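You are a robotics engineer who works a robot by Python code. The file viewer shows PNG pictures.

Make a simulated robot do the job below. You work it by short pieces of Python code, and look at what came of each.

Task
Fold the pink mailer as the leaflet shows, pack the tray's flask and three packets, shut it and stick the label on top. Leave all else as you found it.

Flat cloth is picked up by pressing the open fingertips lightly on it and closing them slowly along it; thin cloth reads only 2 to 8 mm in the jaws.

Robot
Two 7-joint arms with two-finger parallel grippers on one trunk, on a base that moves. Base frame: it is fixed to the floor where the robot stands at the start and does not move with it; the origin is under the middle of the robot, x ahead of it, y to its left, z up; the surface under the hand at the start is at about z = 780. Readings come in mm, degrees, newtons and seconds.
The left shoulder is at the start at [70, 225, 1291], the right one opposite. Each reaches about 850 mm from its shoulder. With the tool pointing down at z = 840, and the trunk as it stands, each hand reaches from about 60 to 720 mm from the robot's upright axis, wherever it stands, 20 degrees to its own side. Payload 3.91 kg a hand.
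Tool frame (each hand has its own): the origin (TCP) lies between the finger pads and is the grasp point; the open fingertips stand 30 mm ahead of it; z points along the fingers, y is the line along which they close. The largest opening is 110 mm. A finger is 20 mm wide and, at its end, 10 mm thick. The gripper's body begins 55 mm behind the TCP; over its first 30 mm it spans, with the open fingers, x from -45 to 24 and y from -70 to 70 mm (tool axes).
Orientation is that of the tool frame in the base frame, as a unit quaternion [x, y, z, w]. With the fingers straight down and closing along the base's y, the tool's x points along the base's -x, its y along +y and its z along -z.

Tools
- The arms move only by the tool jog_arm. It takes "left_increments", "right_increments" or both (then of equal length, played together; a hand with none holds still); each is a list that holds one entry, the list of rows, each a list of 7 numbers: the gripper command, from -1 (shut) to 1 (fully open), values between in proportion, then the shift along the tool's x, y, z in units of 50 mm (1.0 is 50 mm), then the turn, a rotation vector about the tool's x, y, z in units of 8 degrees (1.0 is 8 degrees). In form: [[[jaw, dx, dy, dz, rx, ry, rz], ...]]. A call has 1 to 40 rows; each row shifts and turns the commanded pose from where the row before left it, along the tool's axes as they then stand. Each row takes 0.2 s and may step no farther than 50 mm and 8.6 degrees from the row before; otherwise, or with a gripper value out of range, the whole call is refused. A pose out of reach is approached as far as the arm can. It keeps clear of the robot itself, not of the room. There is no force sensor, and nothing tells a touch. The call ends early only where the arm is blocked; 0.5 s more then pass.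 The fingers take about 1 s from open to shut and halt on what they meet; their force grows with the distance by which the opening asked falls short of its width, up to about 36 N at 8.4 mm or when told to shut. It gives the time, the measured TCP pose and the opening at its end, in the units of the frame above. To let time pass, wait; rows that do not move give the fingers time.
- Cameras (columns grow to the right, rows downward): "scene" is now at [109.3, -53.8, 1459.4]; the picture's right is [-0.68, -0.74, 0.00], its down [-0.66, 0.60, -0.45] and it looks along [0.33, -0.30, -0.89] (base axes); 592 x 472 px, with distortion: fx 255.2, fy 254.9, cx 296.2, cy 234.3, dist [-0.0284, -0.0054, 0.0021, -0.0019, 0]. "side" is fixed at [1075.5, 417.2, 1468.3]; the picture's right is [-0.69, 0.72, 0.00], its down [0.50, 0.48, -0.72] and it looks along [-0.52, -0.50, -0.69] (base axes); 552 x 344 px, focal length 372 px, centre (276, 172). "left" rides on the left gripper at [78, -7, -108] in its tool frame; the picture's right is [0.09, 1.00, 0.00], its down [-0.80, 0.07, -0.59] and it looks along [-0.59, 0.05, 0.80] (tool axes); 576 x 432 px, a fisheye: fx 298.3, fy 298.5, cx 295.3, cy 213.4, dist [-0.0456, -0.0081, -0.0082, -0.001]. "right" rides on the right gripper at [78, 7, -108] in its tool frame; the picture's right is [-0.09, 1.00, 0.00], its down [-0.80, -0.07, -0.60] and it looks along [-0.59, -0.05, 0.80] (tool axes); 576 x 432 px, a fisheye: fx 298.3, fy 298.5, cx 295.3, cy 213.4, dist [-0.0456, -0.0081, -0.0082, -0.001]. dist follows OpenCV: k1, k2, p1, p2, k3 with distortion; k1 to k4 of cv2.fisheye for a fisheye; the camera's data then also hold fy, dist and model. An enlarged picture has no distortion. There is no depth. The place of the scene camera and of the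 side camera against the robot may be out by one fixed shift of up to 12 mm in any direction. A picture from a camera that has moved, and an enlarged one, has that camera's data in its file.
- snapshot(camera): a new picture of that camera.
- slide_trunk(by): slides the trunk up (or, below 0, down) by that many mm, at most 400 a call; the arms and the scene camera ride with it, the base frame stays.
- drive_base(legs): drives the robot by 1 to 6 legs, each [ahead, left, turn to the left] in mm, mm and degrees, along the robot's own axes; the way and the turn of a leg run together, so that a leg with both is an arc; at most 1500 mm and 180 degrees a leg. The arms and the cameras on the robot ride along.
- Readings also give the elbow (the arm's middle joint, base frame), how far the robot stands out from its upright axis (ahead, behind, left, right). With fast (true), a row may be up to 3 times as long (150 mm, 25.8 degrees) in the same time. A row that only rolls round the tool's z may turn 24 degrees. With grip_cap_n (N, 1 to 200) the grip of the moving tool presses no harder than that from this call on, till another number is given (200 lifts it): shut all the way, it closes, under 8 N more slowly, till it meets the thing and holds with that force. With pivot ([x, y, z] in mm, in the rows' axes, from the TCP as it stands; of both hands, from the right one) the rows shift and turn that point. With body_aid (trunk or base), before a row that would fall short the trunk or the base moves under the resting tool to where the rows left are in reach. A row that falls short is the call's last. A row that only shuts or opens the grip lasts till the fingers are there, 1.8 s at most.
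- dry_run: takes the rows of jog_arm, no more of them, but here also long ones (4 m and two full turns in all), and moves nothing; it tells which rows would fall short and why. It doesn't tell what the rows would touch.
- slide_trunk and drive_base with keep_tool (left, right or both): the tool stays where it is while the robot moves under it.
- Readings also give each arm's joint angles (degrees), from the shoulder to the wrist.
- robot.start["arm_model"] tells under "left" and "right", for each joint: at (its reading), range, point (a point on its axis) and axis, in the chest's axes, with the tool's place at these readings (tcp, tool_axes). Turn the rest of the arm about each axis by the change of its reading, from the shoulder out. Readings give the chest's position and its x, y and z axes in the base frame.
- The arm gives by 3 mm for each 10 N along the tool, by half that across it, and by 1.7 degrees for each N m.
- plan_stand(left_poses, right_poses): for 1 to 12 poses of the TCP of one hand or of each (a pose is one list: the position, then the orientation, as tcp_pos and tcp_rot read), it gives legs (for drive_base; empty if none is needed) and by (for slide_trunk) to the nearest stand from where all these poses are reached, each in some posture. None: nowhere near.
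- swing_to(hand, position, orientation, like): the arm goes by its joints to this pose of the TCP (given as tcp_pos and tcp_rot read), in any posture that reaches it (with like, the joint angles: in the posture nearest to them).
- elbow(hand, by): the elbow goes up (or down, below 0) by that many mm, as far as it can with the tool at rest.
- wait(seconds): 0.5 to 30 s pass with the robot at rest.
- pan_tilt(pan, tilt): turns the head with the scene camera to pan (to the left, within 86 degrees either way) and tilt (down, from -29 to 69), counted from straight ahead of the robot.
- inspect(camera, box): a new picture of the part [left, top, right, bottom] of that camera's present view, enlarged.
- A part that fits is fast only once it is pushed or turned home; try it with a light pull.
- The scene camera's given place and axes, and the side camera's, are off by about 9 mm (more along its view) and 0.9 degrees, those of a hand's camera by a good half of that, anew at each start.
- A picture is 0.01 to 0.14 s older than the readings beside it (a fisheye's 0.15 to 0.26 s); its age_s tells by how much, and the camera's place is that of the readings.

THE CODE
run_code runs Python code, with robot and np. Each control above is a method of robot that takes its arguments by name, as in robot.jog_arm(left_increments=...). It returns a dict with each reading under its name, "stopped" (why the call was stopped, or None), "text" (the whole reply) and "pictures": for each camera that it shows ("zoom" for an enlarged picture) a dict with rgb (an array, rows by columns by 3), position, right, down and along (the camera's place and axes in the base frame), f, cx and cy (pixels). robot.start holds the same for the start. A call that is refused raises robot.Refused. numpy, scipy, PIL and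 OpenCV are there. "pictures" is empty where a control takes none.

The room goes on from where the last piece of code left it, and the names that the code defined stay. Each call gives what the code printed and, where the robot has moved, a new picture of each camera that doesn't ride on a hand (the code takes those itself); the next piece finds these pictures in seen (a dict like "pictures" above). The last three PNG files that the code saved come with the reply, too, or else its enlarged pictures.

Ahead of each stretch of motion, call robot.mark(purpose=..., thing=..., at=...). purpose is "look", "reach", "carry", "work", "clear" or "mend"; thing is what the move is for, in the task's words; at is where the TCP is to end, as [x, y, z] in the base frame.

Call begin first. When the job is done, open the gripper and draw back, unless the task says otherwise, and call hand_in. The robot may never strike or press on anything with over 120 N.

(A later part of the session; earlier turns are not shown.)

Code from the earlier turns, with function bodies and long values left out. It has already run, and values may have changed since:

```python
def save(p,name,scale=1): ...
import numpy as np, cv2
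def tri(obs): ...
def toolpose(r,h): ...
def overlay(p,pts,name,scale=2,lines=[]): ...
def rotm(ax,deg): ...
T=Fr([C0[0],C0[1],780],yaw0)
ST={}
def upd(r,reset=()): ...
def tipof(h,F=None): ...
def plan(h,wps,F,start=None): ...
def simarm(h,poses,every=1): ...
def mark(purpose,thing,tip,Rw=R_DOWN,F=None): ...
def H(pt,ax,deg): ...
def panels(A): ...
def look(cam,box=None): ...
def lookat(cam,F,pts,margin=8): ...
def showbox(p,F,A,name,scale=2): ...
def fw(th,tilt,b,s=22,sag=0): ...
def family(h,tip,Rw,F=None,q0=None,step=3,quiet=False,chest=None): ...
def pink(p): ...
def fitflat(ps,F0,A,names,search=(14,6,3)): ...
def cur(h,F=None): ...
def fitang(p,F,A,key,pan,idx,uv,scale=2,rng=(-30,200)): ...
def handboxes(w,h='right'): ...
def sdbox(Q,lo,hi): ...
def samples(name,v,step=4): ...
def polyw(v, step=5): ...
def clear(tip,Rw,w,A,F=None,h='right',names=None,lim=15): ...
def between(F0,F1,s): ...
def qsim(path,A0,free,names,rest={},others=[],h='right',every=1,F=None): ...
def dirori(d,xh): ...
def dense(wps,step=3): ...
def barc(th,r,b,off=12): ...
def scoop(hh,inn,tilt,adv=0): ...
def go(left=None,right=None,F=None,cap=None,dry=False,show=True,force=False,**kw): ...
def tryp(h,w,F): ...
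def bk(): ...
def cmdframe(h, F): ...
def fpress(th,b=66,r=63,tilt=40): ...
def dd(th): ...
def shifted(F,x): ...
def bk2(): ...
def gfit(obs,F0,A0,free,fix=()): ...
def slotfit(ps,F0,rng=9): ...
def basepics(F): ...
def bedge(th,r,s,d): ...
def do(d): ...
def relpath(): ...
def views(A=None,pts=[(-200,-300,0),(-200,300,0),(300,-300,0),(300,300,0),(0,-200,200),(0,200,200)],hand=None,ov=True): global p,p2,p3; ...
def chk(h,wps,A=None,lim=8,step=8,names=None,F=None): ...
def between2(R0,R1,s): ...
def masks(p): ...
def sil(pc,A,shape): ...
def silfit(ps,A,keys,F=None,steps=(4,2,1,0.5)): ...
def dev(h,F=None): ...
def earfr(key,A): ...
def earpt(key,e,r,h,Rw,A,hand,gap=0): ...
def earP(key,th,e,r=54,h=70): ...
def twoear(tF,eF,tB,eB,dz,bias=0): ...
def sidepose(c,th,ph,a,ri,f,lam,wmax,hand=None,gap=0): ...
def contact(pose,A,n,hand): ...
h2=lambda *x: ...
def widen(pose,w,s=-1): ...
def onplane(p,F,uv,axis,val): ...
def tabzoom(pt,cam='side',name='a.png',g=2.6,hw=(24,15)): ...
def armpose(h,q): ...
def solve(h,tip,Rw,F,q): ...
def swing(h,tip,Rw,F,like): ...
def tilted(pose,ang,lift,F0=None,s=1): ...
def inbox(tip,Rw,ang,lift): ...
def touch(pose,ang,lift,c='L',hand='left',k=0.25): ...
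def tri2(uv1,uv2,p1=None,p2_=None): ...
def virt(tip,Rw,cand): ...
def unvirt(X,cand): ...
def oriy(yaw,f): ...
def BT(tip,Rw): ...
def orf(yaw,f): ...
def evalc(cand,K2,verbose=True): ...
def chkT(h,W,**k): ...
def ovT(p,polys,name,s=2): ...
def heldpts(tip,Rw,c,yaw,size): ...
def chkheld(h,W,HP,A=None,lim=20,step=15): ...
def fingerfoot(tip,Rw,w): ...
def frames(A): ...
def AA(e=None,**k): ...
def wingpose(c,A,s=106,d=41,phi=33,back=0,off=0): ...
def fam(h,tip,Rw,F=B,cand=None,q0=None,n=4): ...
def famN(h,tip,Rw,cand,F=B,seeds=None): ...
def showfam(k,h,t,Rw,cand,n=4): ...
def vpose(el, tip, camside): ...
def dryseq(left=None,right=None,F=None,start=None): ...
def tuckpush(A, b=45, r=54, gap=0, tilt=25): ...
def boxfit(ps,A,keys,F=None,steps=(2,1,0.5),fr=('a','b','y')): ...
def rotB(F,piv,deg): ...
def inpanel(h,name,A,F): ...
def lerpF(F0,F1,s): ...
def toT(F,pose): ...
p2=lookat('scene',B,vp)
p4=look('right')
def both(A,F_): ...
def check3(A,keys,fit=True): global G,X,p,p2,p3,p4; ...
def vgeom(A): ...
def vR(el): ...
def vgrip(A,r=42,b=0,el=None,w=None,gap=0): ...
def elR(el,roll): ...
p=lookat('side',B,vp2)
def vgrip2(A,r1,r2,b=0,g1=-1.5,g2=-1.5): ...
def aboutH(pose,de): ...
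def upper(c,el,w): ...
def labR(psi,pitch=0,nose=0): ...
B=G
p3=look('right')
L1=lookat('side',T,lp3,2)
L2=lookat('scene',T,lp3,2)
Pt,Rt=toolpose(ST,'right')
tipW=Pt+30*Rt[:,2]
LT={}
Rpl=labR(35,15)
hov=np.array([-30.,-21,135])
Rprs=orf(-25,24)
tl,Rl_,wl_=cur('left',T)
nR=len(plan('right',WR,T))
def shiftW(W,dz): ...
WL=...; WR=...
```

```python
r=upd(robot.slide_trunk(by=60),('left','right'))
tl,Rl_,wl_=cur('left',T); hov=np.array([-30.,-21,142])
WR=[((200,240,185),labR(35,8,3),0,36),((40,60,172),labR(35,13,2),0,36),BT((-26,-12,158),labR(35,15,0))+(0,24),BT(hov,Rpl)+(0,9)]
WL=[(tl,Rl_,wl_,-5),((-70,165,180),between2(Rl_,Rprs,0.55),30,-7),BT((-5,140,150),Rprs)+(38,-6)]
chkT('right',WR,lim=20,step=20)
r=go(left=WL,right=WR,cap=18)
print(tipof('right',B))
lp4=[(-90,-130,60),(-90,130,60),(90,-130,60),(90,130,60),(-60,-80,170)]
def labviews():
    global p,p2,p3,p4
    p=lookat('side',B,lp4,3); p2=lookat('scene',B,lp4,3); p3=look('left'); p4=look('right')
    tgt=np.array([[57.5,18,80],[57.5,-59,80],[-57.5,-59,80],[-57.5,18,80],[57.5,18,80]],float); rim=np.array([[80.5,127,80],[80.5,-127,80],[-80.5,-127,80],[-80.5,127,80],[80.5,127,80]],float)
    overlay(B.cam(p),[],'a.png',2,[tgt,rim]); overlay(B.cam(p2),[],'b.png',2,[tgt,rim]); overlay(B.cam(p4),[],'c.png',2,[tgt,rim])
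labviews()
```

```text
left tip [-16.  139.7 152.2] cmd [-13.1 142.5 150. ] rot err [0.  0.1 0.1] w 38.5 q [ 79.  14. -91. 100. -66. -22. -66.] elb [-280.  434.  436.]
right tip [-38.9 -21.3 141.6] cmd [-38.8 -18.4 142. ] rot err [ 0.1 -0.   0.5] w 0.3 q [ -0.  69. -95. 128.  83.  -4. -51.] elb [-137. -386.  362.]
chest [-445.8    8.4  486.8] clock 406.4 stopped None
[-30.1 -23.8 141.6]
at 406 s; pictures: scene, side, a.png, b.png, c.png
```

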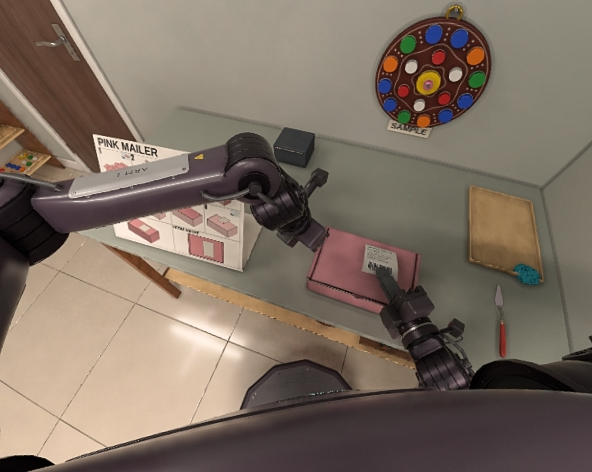

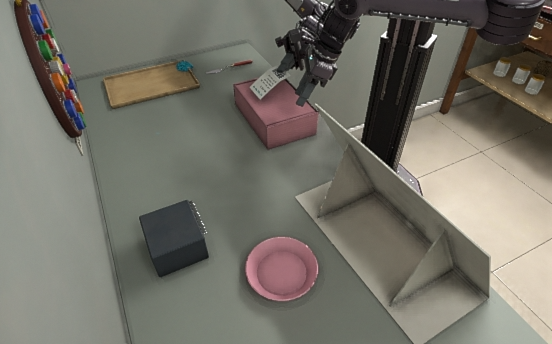

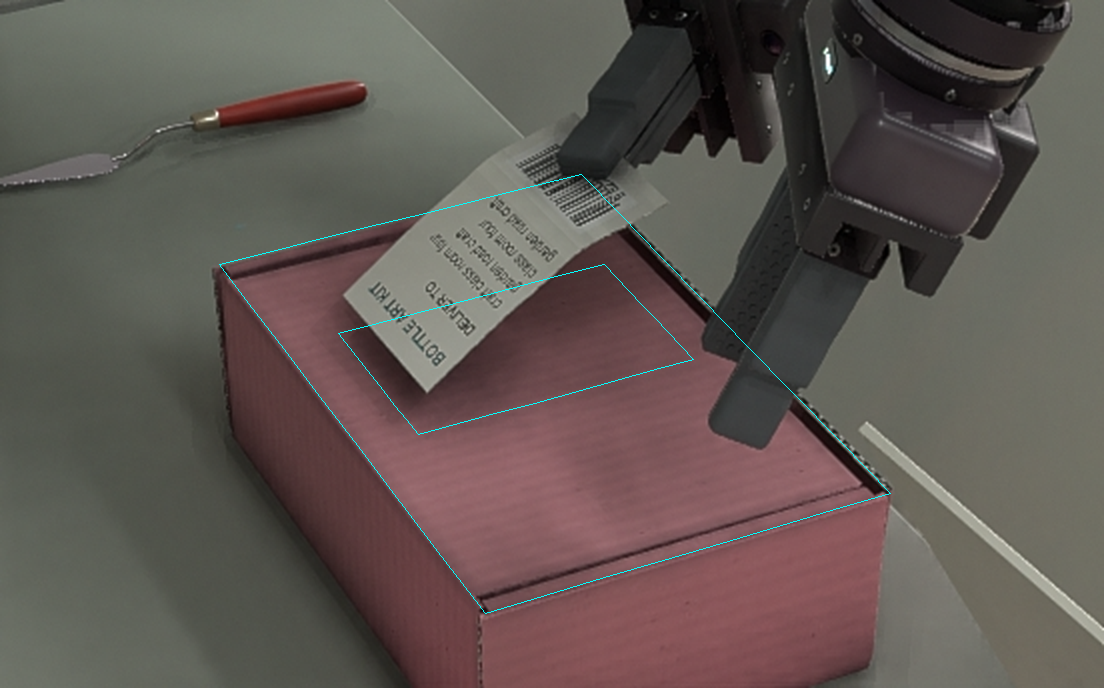

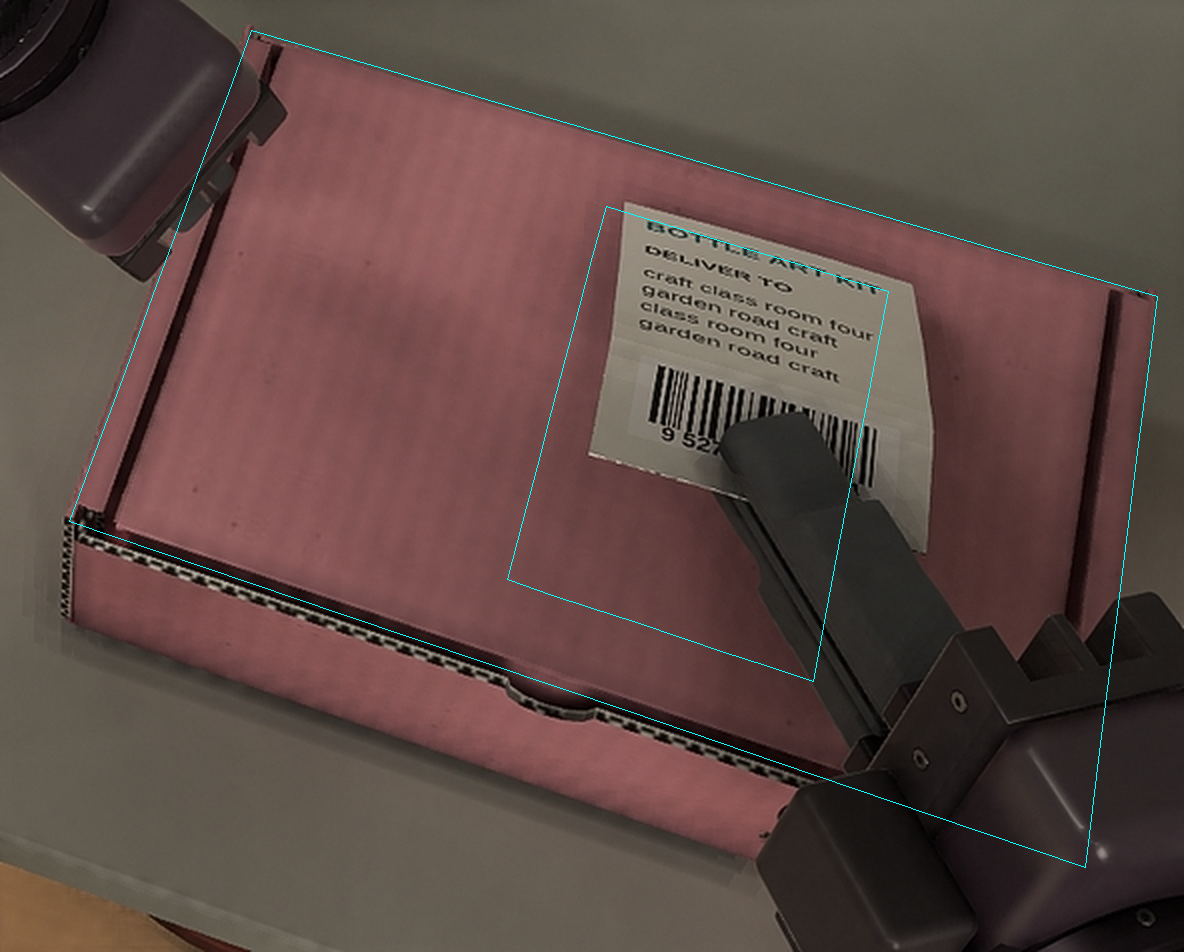

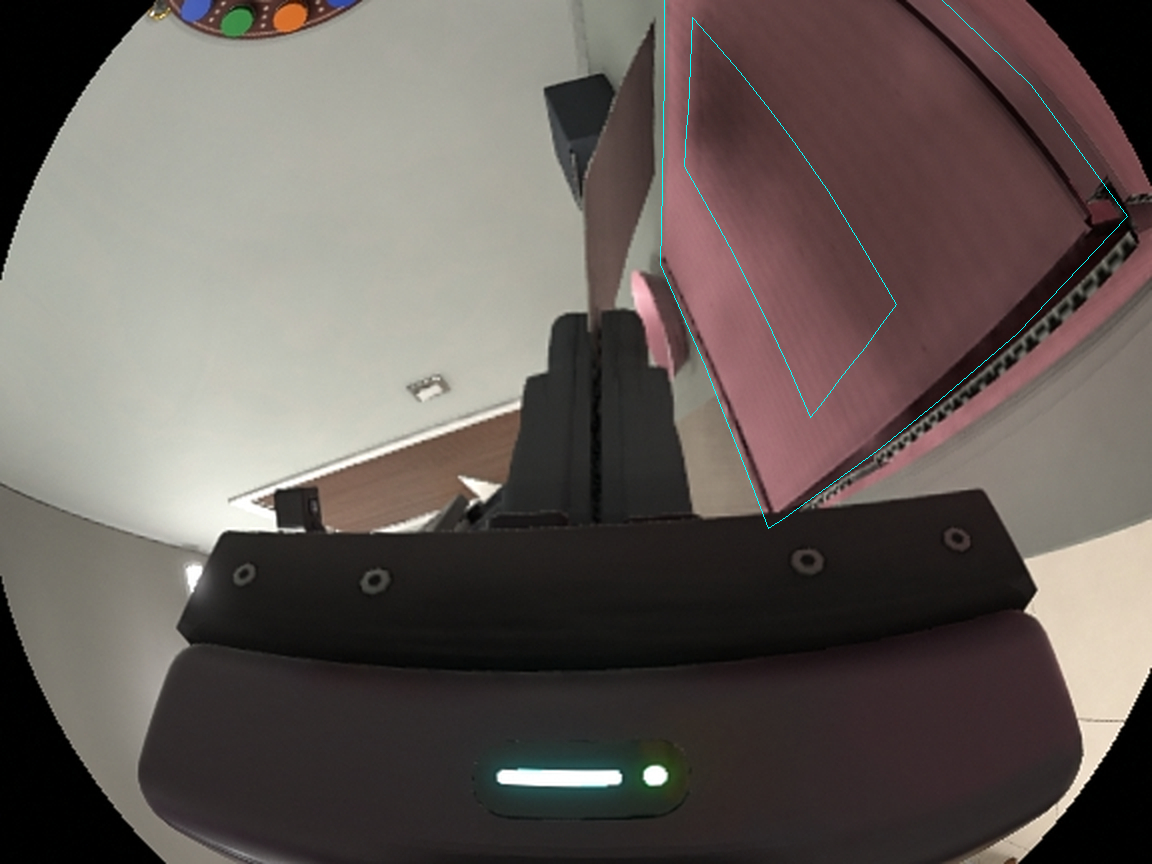

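```python
for k,obs in [('FL',[(p,(427,392)),(p2,(625,202)),(p4,(655,170))]),('FR',[(p,(344,297)),(p2,(912,283)),(p4,(655,20))]),('NL',[(p,(668,203)),(p2,(589,455))]),('NR',[(p,(574,113)),(p2,(926,553))]),('H1L',[(p,(589,245)),(p2,(607,357))]),('H1R',[(p,(496,153)),(p2,(934,432))]),
   ('boxBL',[(p,(481,613)),(p2,(248,26))]),('boxBR',[(p,(214,269)),(p2,(1155,294))]),('boxFL',[(p,(889,494)),(p2,(66,518))]),('lidFL',[(p,(866,485)),(p2,(115,523))])]:
    Xp,e=tri([(q,h2(*u)) for q,u in obs]); print(k,B.l(Xp).round(1),e)
```

```text
FL [52.7 13.6 94.2] [1.2, 1.3, 2.2]
FR [ 53.6 -61.8  93.8] [0.7, 0.2, 0.9]
NL [-48.8  11.9 145.3] [0.7, 0.7]
NR [-46.9 -64.1 145.6] [0.3, 0.3]
H1L [-17.   12.2 135.9] [1.4, 1.4]
H1R [-12.7 -62.7 138. ] [0.3, 0.3]
boxBL [ 81.8 127.9  80.7] [0.7, 0.7]
boxBR [  82.6 -127.2   78.1] [0.3, 0.3]
boxFL [-79.7 128.   80.2] [0.4, 0.4]
lidFL [-76.4 116.3  78.1] [0.3, 0.3]
at 406 s; pictures: none, as the robot has not moved
```

```python
Rpl=rotm([0,0,1],-1)@labR(35,15)
def lay(d): return (np.array([58.5-(19.3+np.sqrt(76.6**2-(d-5.2)**2)),-16.8,80.3+d]),Rpl,0)
W=[((-24.7,-16.8,134),Rpl,0,-2)]+[lay(d)+(-1,) for d in(50,47,42,36,30,24,19,15.5,13.5)]
W[1]=((-24.7,-16.8,130.3),Rpl,0,-1)
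print([np.round(w[0],1) for w in W])
r=go(right=W,F=B,cap=18)
labviews()
```

```text
[array([-24.7, -16.8, 134. ]), array([-24.7, -16.8, 130.3]), array([-25. , -16.8, 127.3]), array([-28. , -16.8, 122.3]), array([-30.9, -16.8, 116.3]), array([-33.3, -16.8, 110.3]), array([-35.1, -16.8, 104.3]), array([-36.1, -16.8,  99.3]), array([-36.7, -16.8,  95.8]), array([-36.9, -16.8,  93.8])]
left tip [ -6.5 136.6 150.9] cmd [ -5. 140. 150.] rot err [0.  0.1 0.1] w 38.5 q [ 79.  14. -91. 100. -66. -22. -66.] elb [-285.  434.  430.]
right tip [-37.8 -18.9  92.2] cmd [-36.9 -16.8  93.8] rot err [0.  0.1 0.5] w 0.3 q [-21.  60. -70. 119.  73.   0. -50.] elb [-196. -392.  328.]
chest [-446.6    8.   487.6] clock 409.6 stopped None
at 410 s; pictures: scene, side, a.png, b.png, c.png
```

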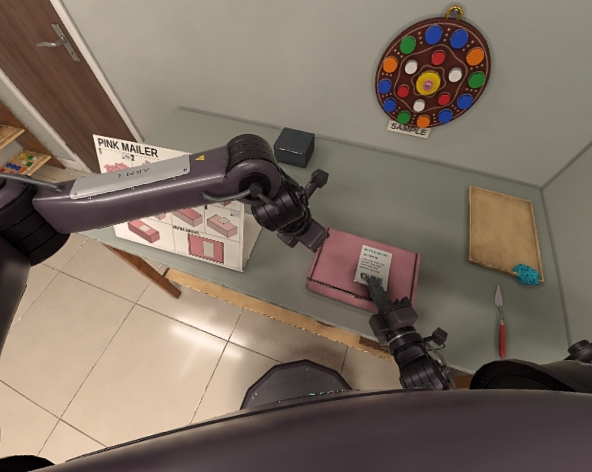

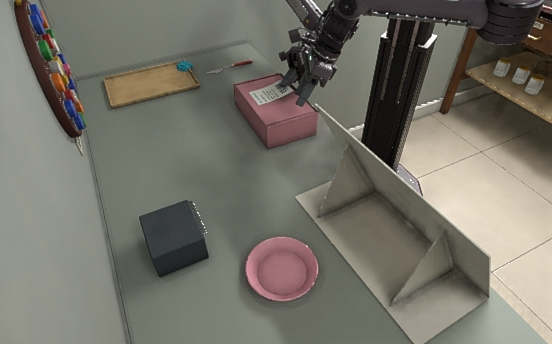

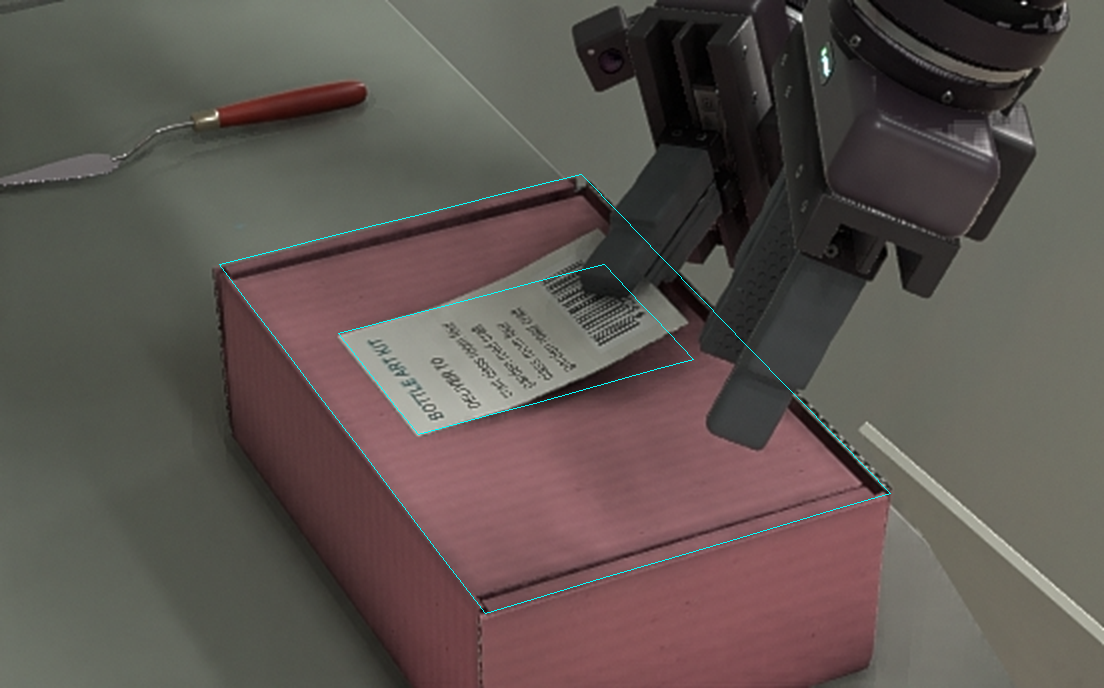

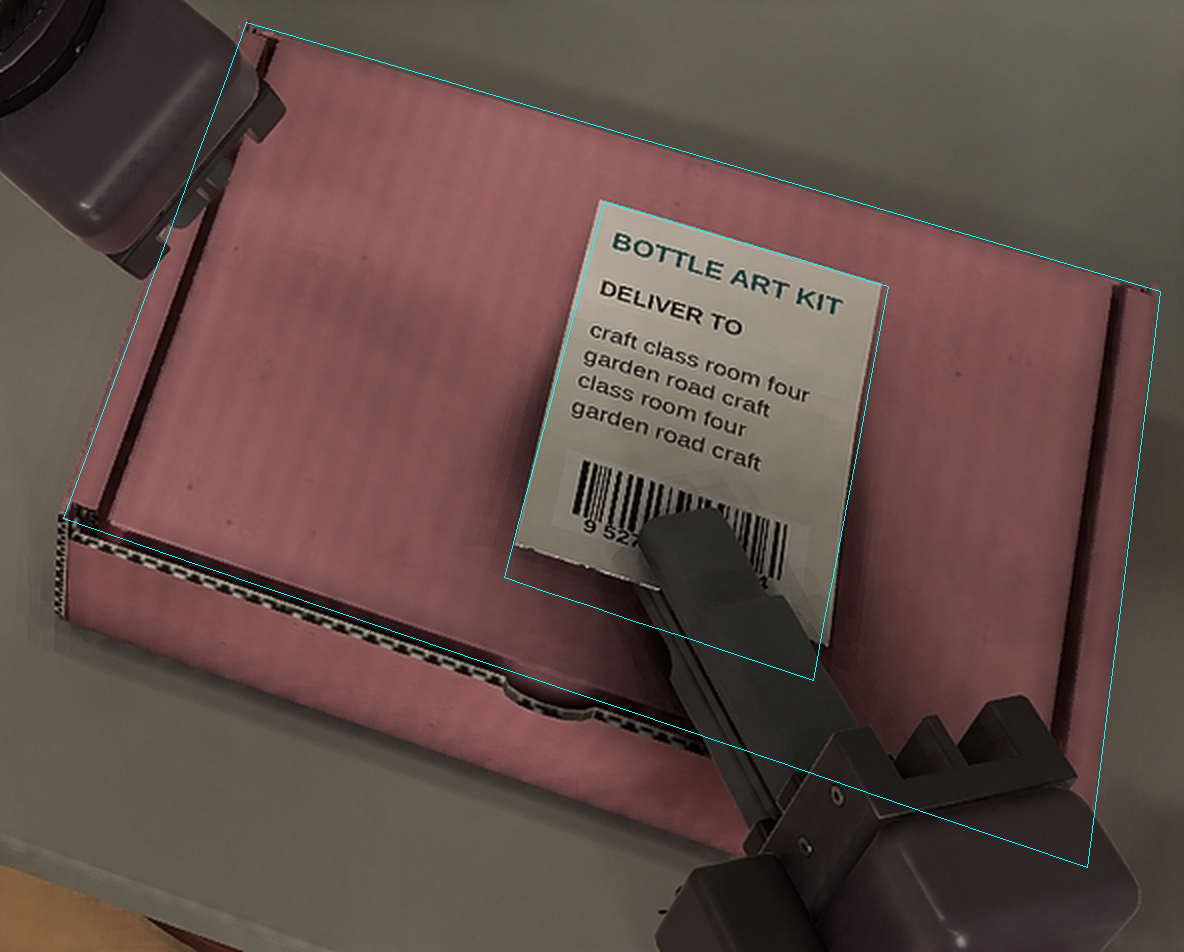

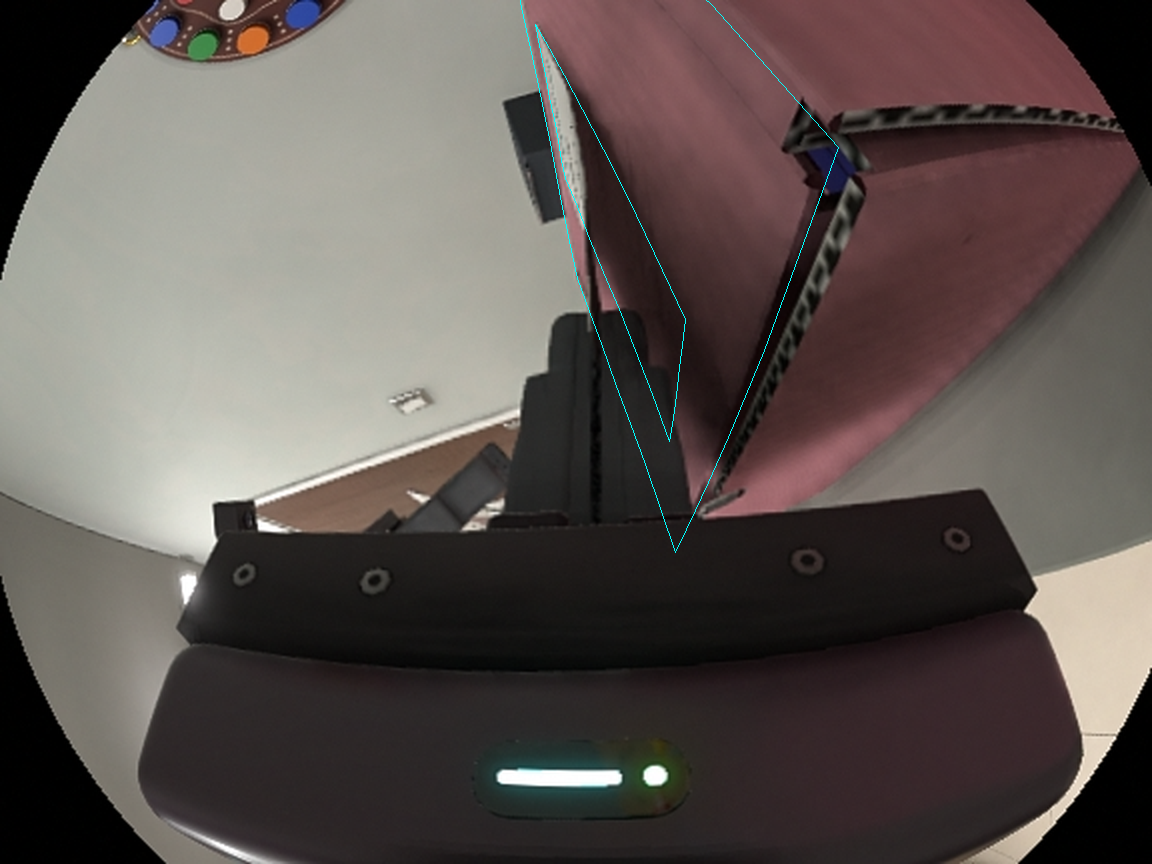

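```python
def prs(a,z): return (np.array([a+9.0,-22.0,z]),Rprs,38)
WL=[((40,20,125),Rprs,38,30),prs(39,100)+(22,),prs(39,87)+(-1,),prs(39,83)+(-1,),prs(39,79.8)+(-1,),prs(39,79.8)+(-2,)]
mark('work','label, pressed onto the lid',*prs(39,80)[:2],F=B)
r=go(left=WL,F=B,cap=20)
labviews(); save(p3,'c.png',2)
```

```text
left tip [ 46.6 -24.1  83.5] cmd [ 48.  -22.   79.8] rot err [ 0.1 -0.2 -0.1] w 38.5 q [ 72. -18. -98.  67. -58. -25. -68.] elb [-218.  272.  401.]
right tip [-37.5 -18.8  92.1] cmd [-36.9 -16.8  93.8] rot err [0.  0.1 0.5] w 0.3 q [-21.  59. -70. 118.  73.   0. -50.] elb [-194. -391.  327.]
chest [-445.5    8.6  489.2] clock 412.3 stopped None
at 412 s; pictures: scene, side, a.png, b.png, c.png
```

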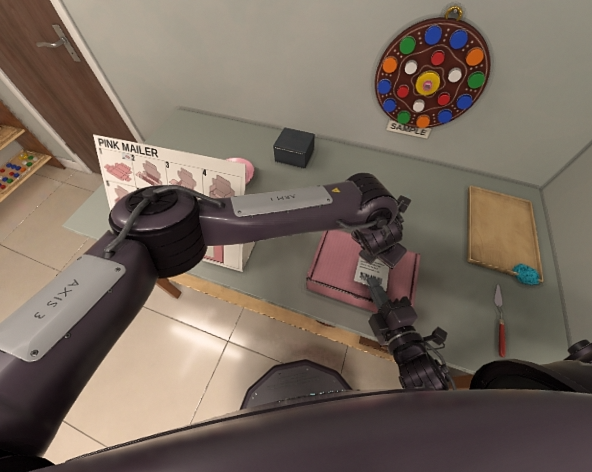

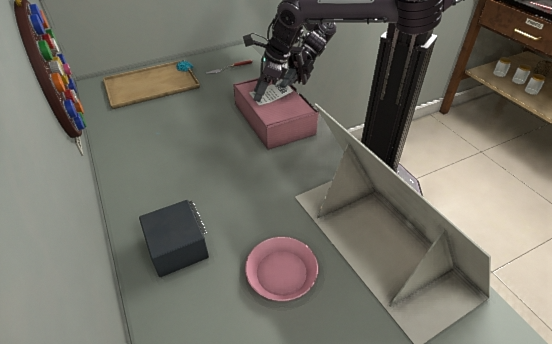

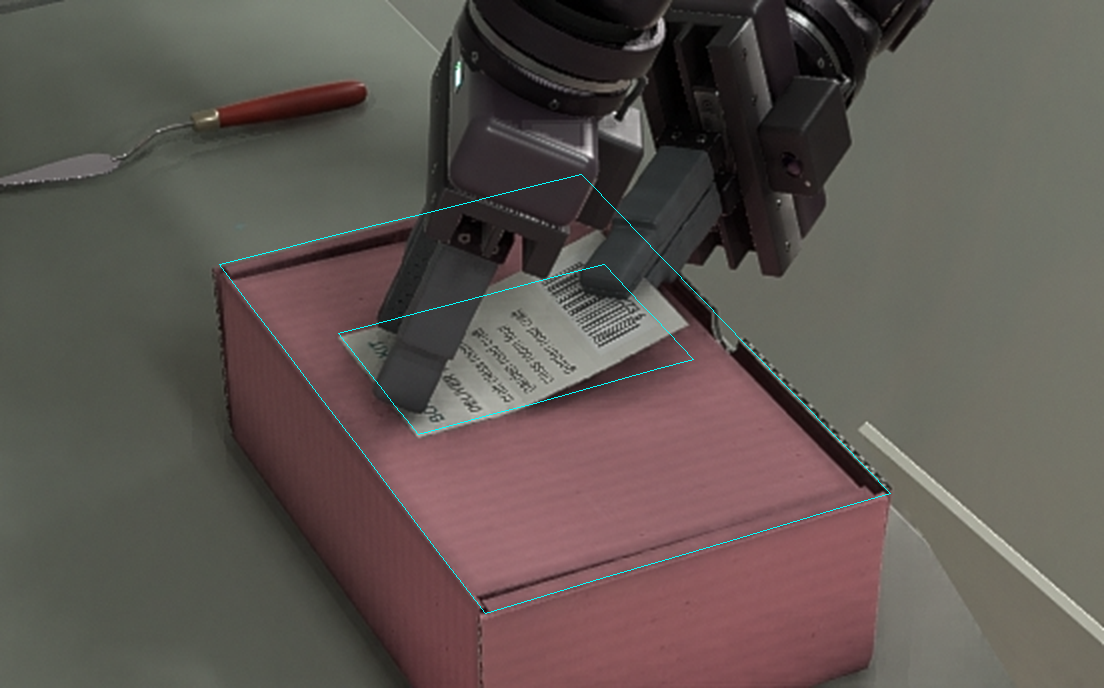

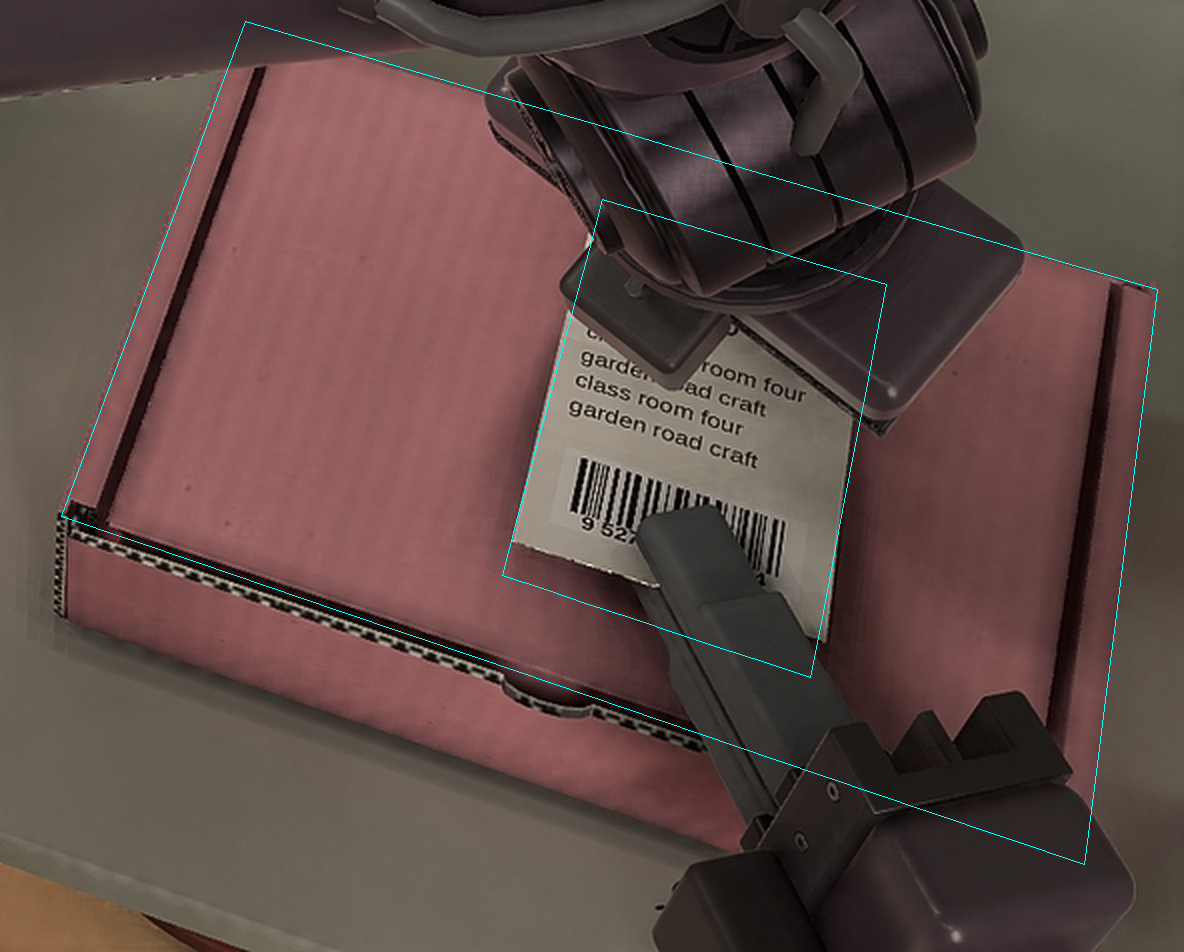

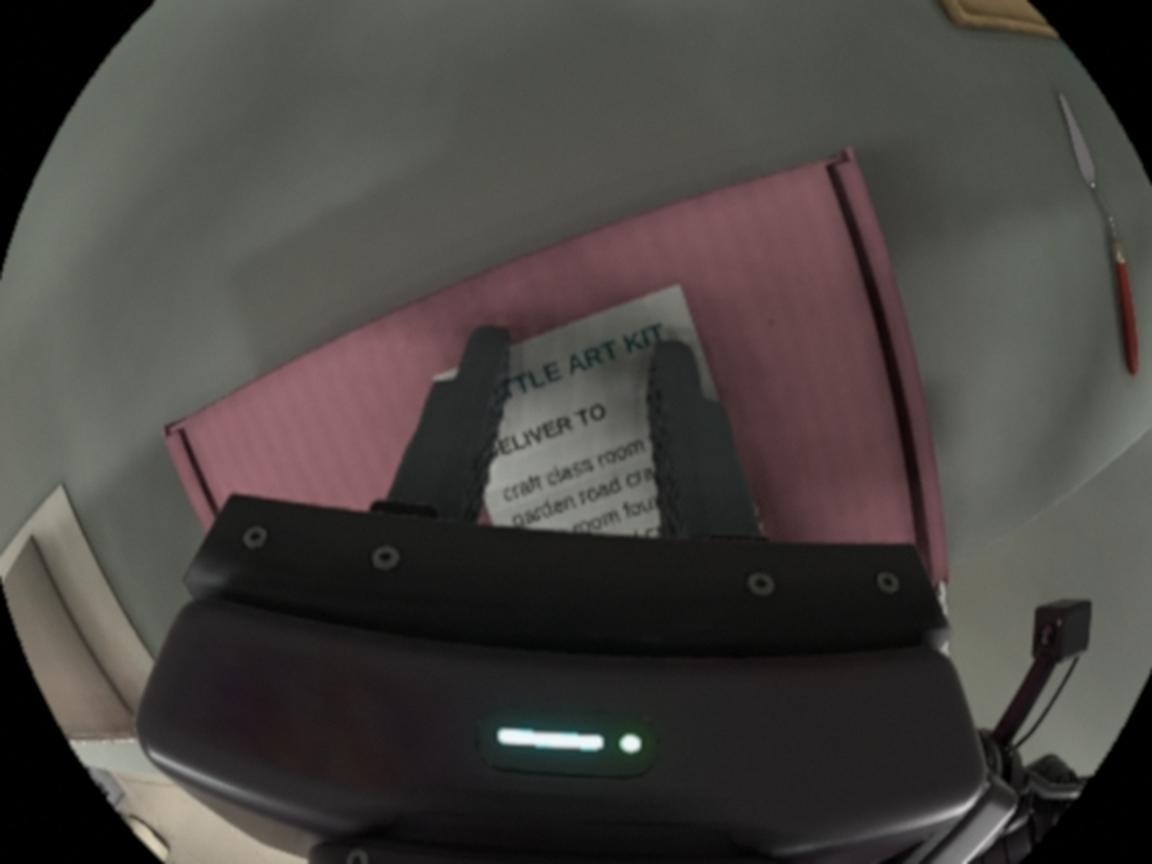

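```python
t0_,R0_,_=cur('right',B); bk=-R0_[:,2].copy(); bk[2]=0; bk/=np.linalg.norm(bk)
WR=[(t0_+[0,0,3.5],R0_,7,-3),(t0_+[0,0,3.5]+bk*14,R0_,7,7),(t0_+[0,0,5]+bk*42,R0_,7,14),((-85,-130,120),rotm([0,0,1],-8)@R0_,30,25),((-75,-215,140),labR(20,15,12),70,25)]
_=go(right=WR,F=B,dry=True)
chk('right',WR,lim=6,step=8)
mark('clear','label',*WR[-1][:2],F=B)
r=go(right=WR,F=B,cap=18)
labviews(); save(p3,'c.png',2)
```

```text
16 rows; right hand would fall short: row 14, 15, 16 (row 14: joint 1, 5 at its end (1 is at the shoulder); short by 10.0 mm and 2.0 degrees; the last pose is in reach with the trunk moved by 50.0 mm; with body_aid the robot looks for a place from which the rows are in reach)
right max ik err 60.6 end q [-63.  77. -45. 127.  82.  -4. -38.] elb [-185. -432.  441.]
right [-37. -17.  97.] 7 {'lid': '4 tip+'}
right [-43. -21.  97.] 7 {'lid': '4 tip+'}
right [-48. -25.  97.] 7 {'lid': '4 tip+'}
right [-54. -29.  98.] 7 {'F': '6 fin+', 'lid': '5 tip+', 'tuck': '6 fin+'}
right [-60. -33.  98.] 7 {'F': '5 fin+', 'lid': '5 tip+'}
right [-66. -37.  98.] 7 {'lid': '5 tip+'}
Traceback (most recent call last):
  File "code223", line 6, in <module>
    r=go(right=WR,F=B,cap=18)
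  File "code36", line 12, in go
    if 'every row' not in t and not force: raise RuntimeError('dry run: '+t)
                                           ^^^^^^^^^^^^^^^^^^^^^^^^^^^^^^^^^
RuntimeError: dry run: right hand would fall short: row 14, 15, 16 (row 14: joint 1, 5 at its end (1 is at the shoulder); short by 10.0 mm and 2.0 degrees; the last pose is in reach with the trunk moved by 50.0 mm; with body_aid the robot looks for a place from which the rows are in reach)
at 412 s; pictures: scene, side
```

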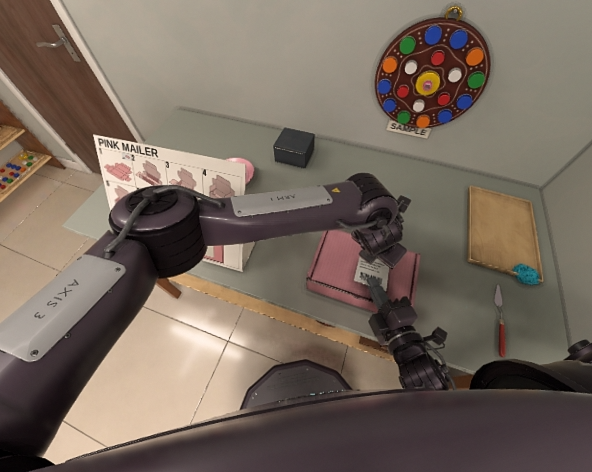

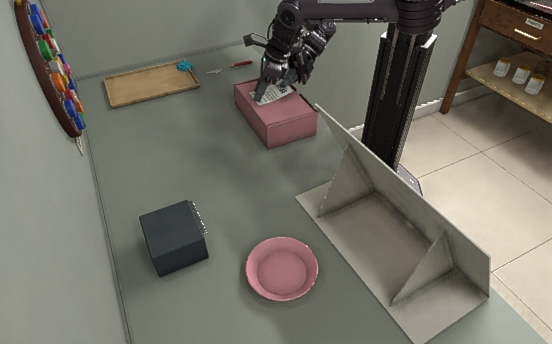

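```python
for last in[((-55,-200,120),labR(38,15,3),70,25),((-60,-185,115),labR(35,15,0),70,25),((-70,-170,112),labR(35,15,0),70,25)]:
    WR2=WR[:3]+[((-76,-110,108),R0_,24,25),last]
    print(last[0],dryseq(right=WR2)); _=go(right=WR2,F=B,dry=True)
```

```text
(-55, -200, 120) right hand would fall short: row 5 (row 5: joint 1, 5 at its end (1 is at the shoulder); short by 20.0 mm and 1.0 degrees; another posture of the arm reaches the last pose; with body_aid the robot looks for a place from which the rows are in reach)
15 rows; right hand would fall short: row 15 (row 15: joint 1, 5 at its end (1 is at the shoulder); short by 20.0 mm and 1.0 degrees; another posture of the arm reaches the last pose; with body_aid the robot looks for a place from which the rows are in reach)
right max ik err 33.7 end q [-55.  82. -52. 113.  83.  13. -23.] elb [-162. -424.  446.]
(-60, -185, 115) every row is in reach
15 rows; every row is in reach
right max ik err 13.4 end q [-59.  73. -46. 113.  83.  16. -29.] elb [-200. -433.  426.]
(-70, -170, 112) every row is in reach
14 rows; every row is in reach
right max ik err 0.0 end q [-61.  72. -46. 116.  83.  17. -32.] elb [-208. -435.  425.]
at 412 s; pictures: scene, side
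```

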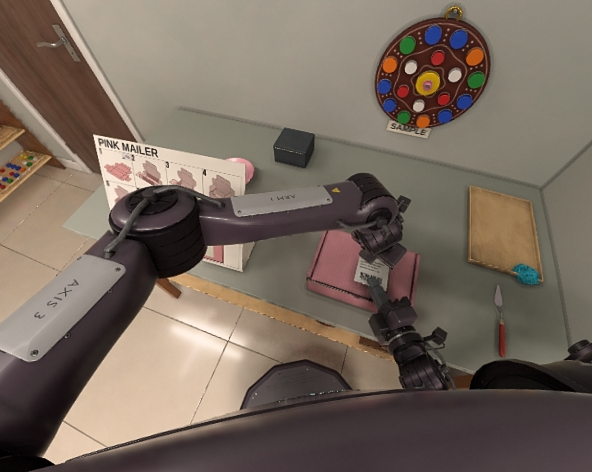

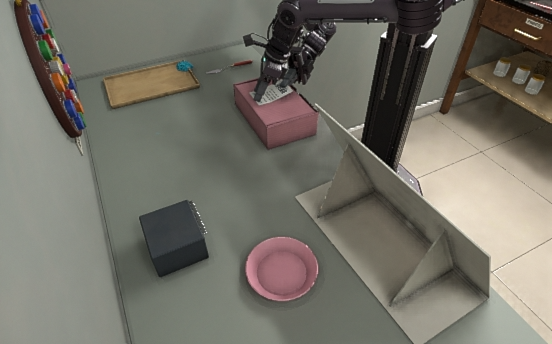

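```python
WR2=WR[:3]+[((-78,-110,110),R0_,16,25),((-70,-175,114),labR(35,15,0),26,25)]
chk('right',WR2[2:],lim=10,step=12)
mark('clear','label',*WR2[-1][:2],F=B)
r=go(right=WR2,F=B,cap=18)
labviews(); save(p3,'c.png',2)
```

```text
right [-46. -23.  95.] 2 {'F': '8 fin+', 'lid': '5 tip+', 'tuck': '7 fin+'}
right [-54. -29.  96.] 4 {'F': '6 fin+', 'lid': '5 tip+', 'tuck': '6 fin+'}
right [-63. -35.  98.] 5 {'F': '6 fin+', 'lid': '6 tip+', 'tuck': '9 tip+'}
right [-71. -41.  99.] 7 {'F': '8 tip+', 'lid': '6 tip+', 'tuck': '7 tip+'}
right [-72. -52. 101.] 8 {'F': '8 tip+', 'lid': '7 tip+', 'tuck': '8 tip+'}
right [-74. -64. 103.] 10 {'F': '9 tip+', 'lid': '8 tip+', 'tuck': '8 tip+'}
right [-75. -75. 104.] 12 {'F': '10 tip+', 'lid': '9 tip+', 'tuck': '9 tip+'}
left tip [ 46.7 -24.3  83.3] cmd [ 48.  -22.   79.8] rot err [ 0.1 -0.1  0. ] w 38.5 q [ 72. -18. -98.  67. -58. -25. -68.] elb [-219.  275.  400.]
right tip [ -69.1 -176.   112.6] cmd [ -70. -175.  114.] rot err [ 0.1 -0.1  0.4] w 25.5 q [-60.  72. -47. 114.  84.  18. -30.] elb [-199. -437.  424.]
chest [-446.     7.2  489.5] clock 415.6 stopped None
at 416 s; pictures: scene, side, a.png, b.png, c.png
```

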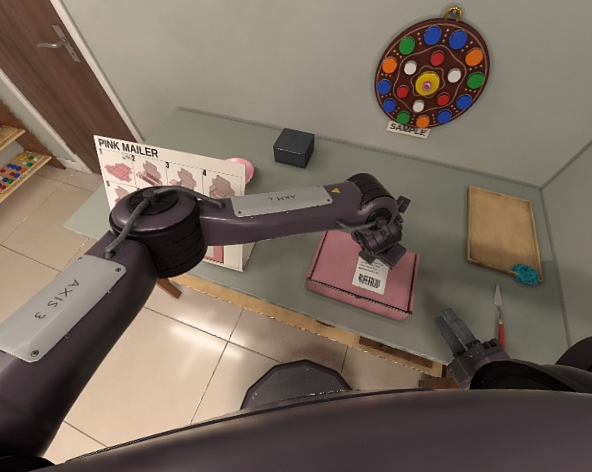

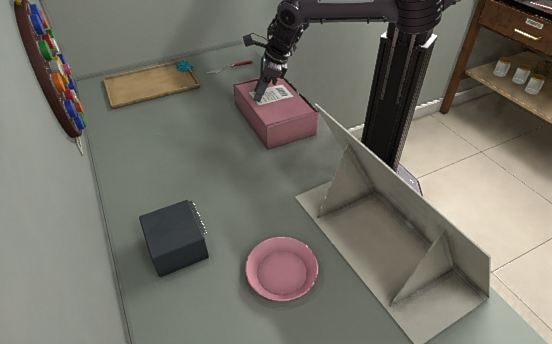

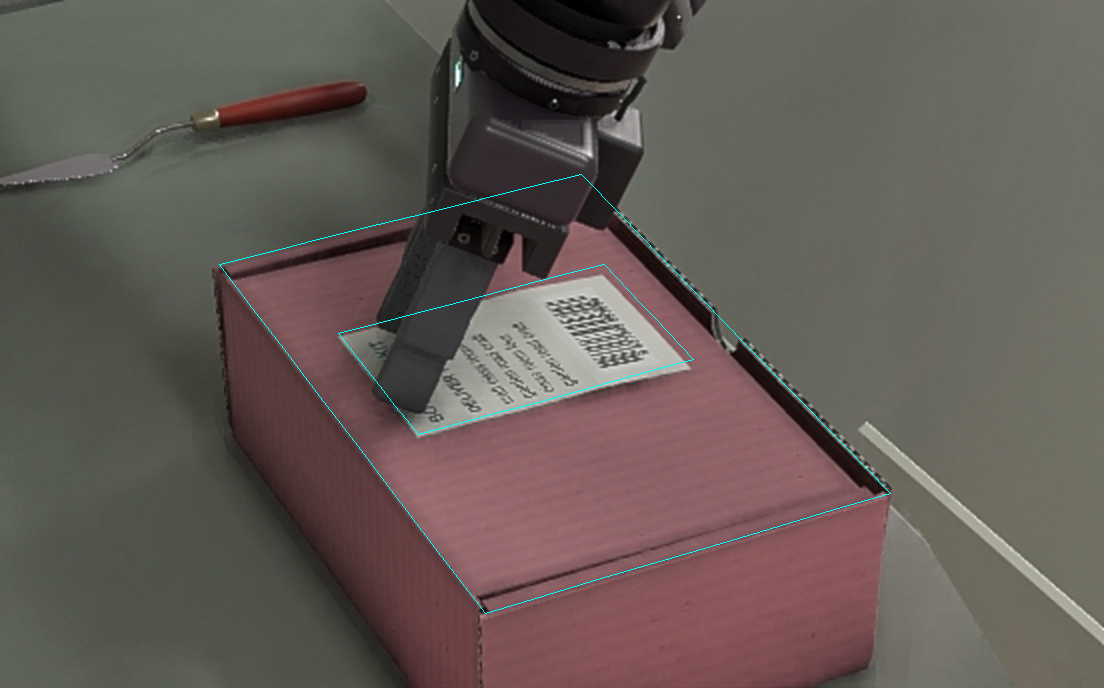

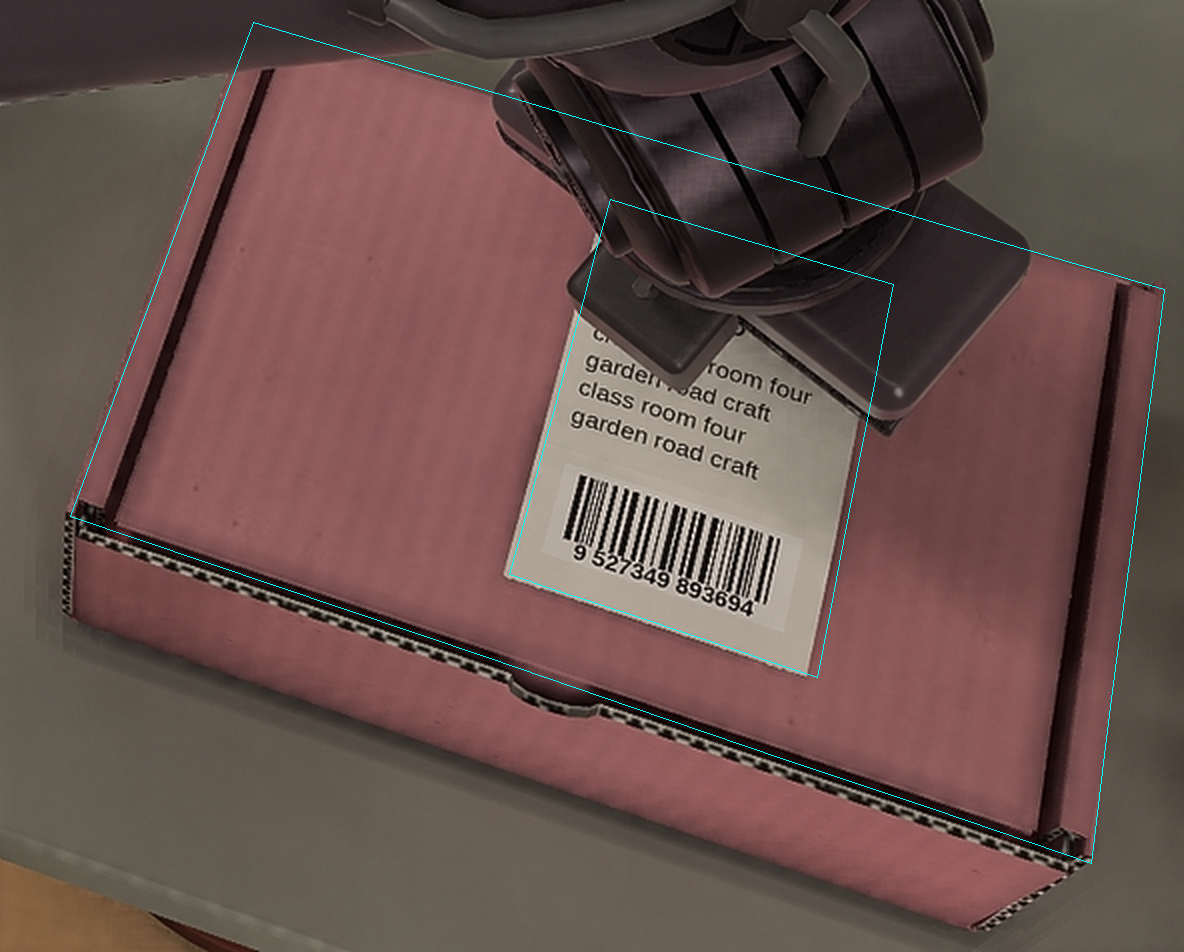

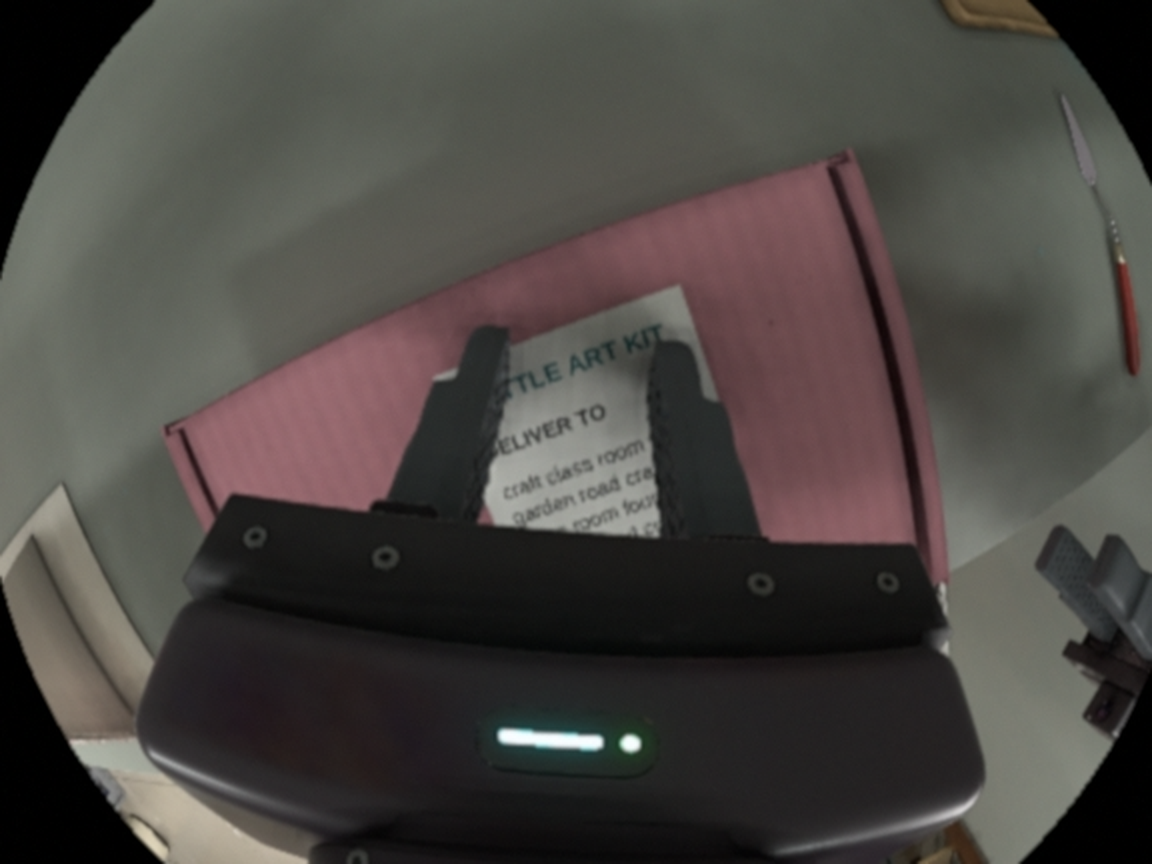

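```python
print(cur('left',B)); print(cur('right',B))
print(prs(0,100))
rows=[prs(48,100)+(-2,), prs(0,100)+(22,), prs(0,87)+(-1,), prs(0,83)+(-1,), prs(0,78.5)+(-1,), prs(0,78.5)+(-2,)]
print(rows[0][0],rows[1][0])
```

```text
(array([ 48. , -22. ,  79.8]), array([[ 0.8, -0.4,  0.4],
       [-0.4, -0.9, -0.2],
       [ 0.4, -0. , -0.9]]), np.float64(38.0))
(array([ -70., -175.,  114.]), array([[ 0.6, -0.3,  0.8],
       [-0.8,  0. ,  0.6],
       [-0.1, -1. , -0.2]]), np.float64(26.0))
(array([  9., -22., 100.]), array([[ 0.8, -0.4,  0.4],
       [-0.4, -0.9, -0.2],
       [ 0.4, -0. , -0.9]]), 38)
[ 57. -22. 100.] [  9. -22. 100.]
at 416 s; pictures: none, as the robot has not moved
```

```python
t,R_,o=prs(0,78.5)
mark('work','label, pressed onto the lid',t,R_,F=B)
rows=[prs(39,97)+(-2,), prs(0,97)+(22,), prs(0,87)+(-1,), prs(0,83)+(-1,), prs(0,78.5)+(-1,), prs(0,78.5)+(-2,)]
r=go(left=rows,F=B,cap=20)
print(r['text'][:600])
labviews()
```

```text
left tip [  9.6 -23.7  83.1] cmd [  9.  -22.   78.5] rot err [ 0.2 -0.4 -0.1] w 38.6 q [ 72. -14. -99.  77. -59. -30. -63.] elb [-223.  295.  395.]
right tip [ -69.3 -176.   112.6] cmd [ -70. -175.  114.] rot err [ 0.3 -0.1  0.3] w 25.5 q [-60.  72. -47. 114.  84.  18. -30.] elb [-205. -435.  423.]
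chest [-445.7    7.4  489.6] clock 417.4 stopped None
clock: 417.4
left_tcp_pos: [393.2, -268.8, 890.4]
left_tcp_rot: [0.901, -0.38, 0.195, 0.079]
left_grip_width: 38.6
left_joint angles: [71.6, -14.2, -99.1, 77.2, -59.3, -29.5, -62.9]
left_elbow: [302.4, 96.8, 1174.8]
right_tcp_pos: [246.2, -400.3, 898.8]
right_tcp_rot: [0.581, -0.516, 0.34, -0.53]
right_grip_width: 25.5
right_joint angles: [-60.0, 72.2, -46.8, 114.4, 84.2, 17.5, -30.5]
right_elbow: [64.8, -594.1, 1203.0]
left joints allow a turn about the tool's z of: [80.0, -120.0]
trunk travel left (down, up): [-763.0, 177.0]
robot x, y, heading: [-9.1, -94.8, 10.2]
stands out: [411.0, 265.0,
at 417 s; pictures: scene, side, a.png, b.png, c.png
```

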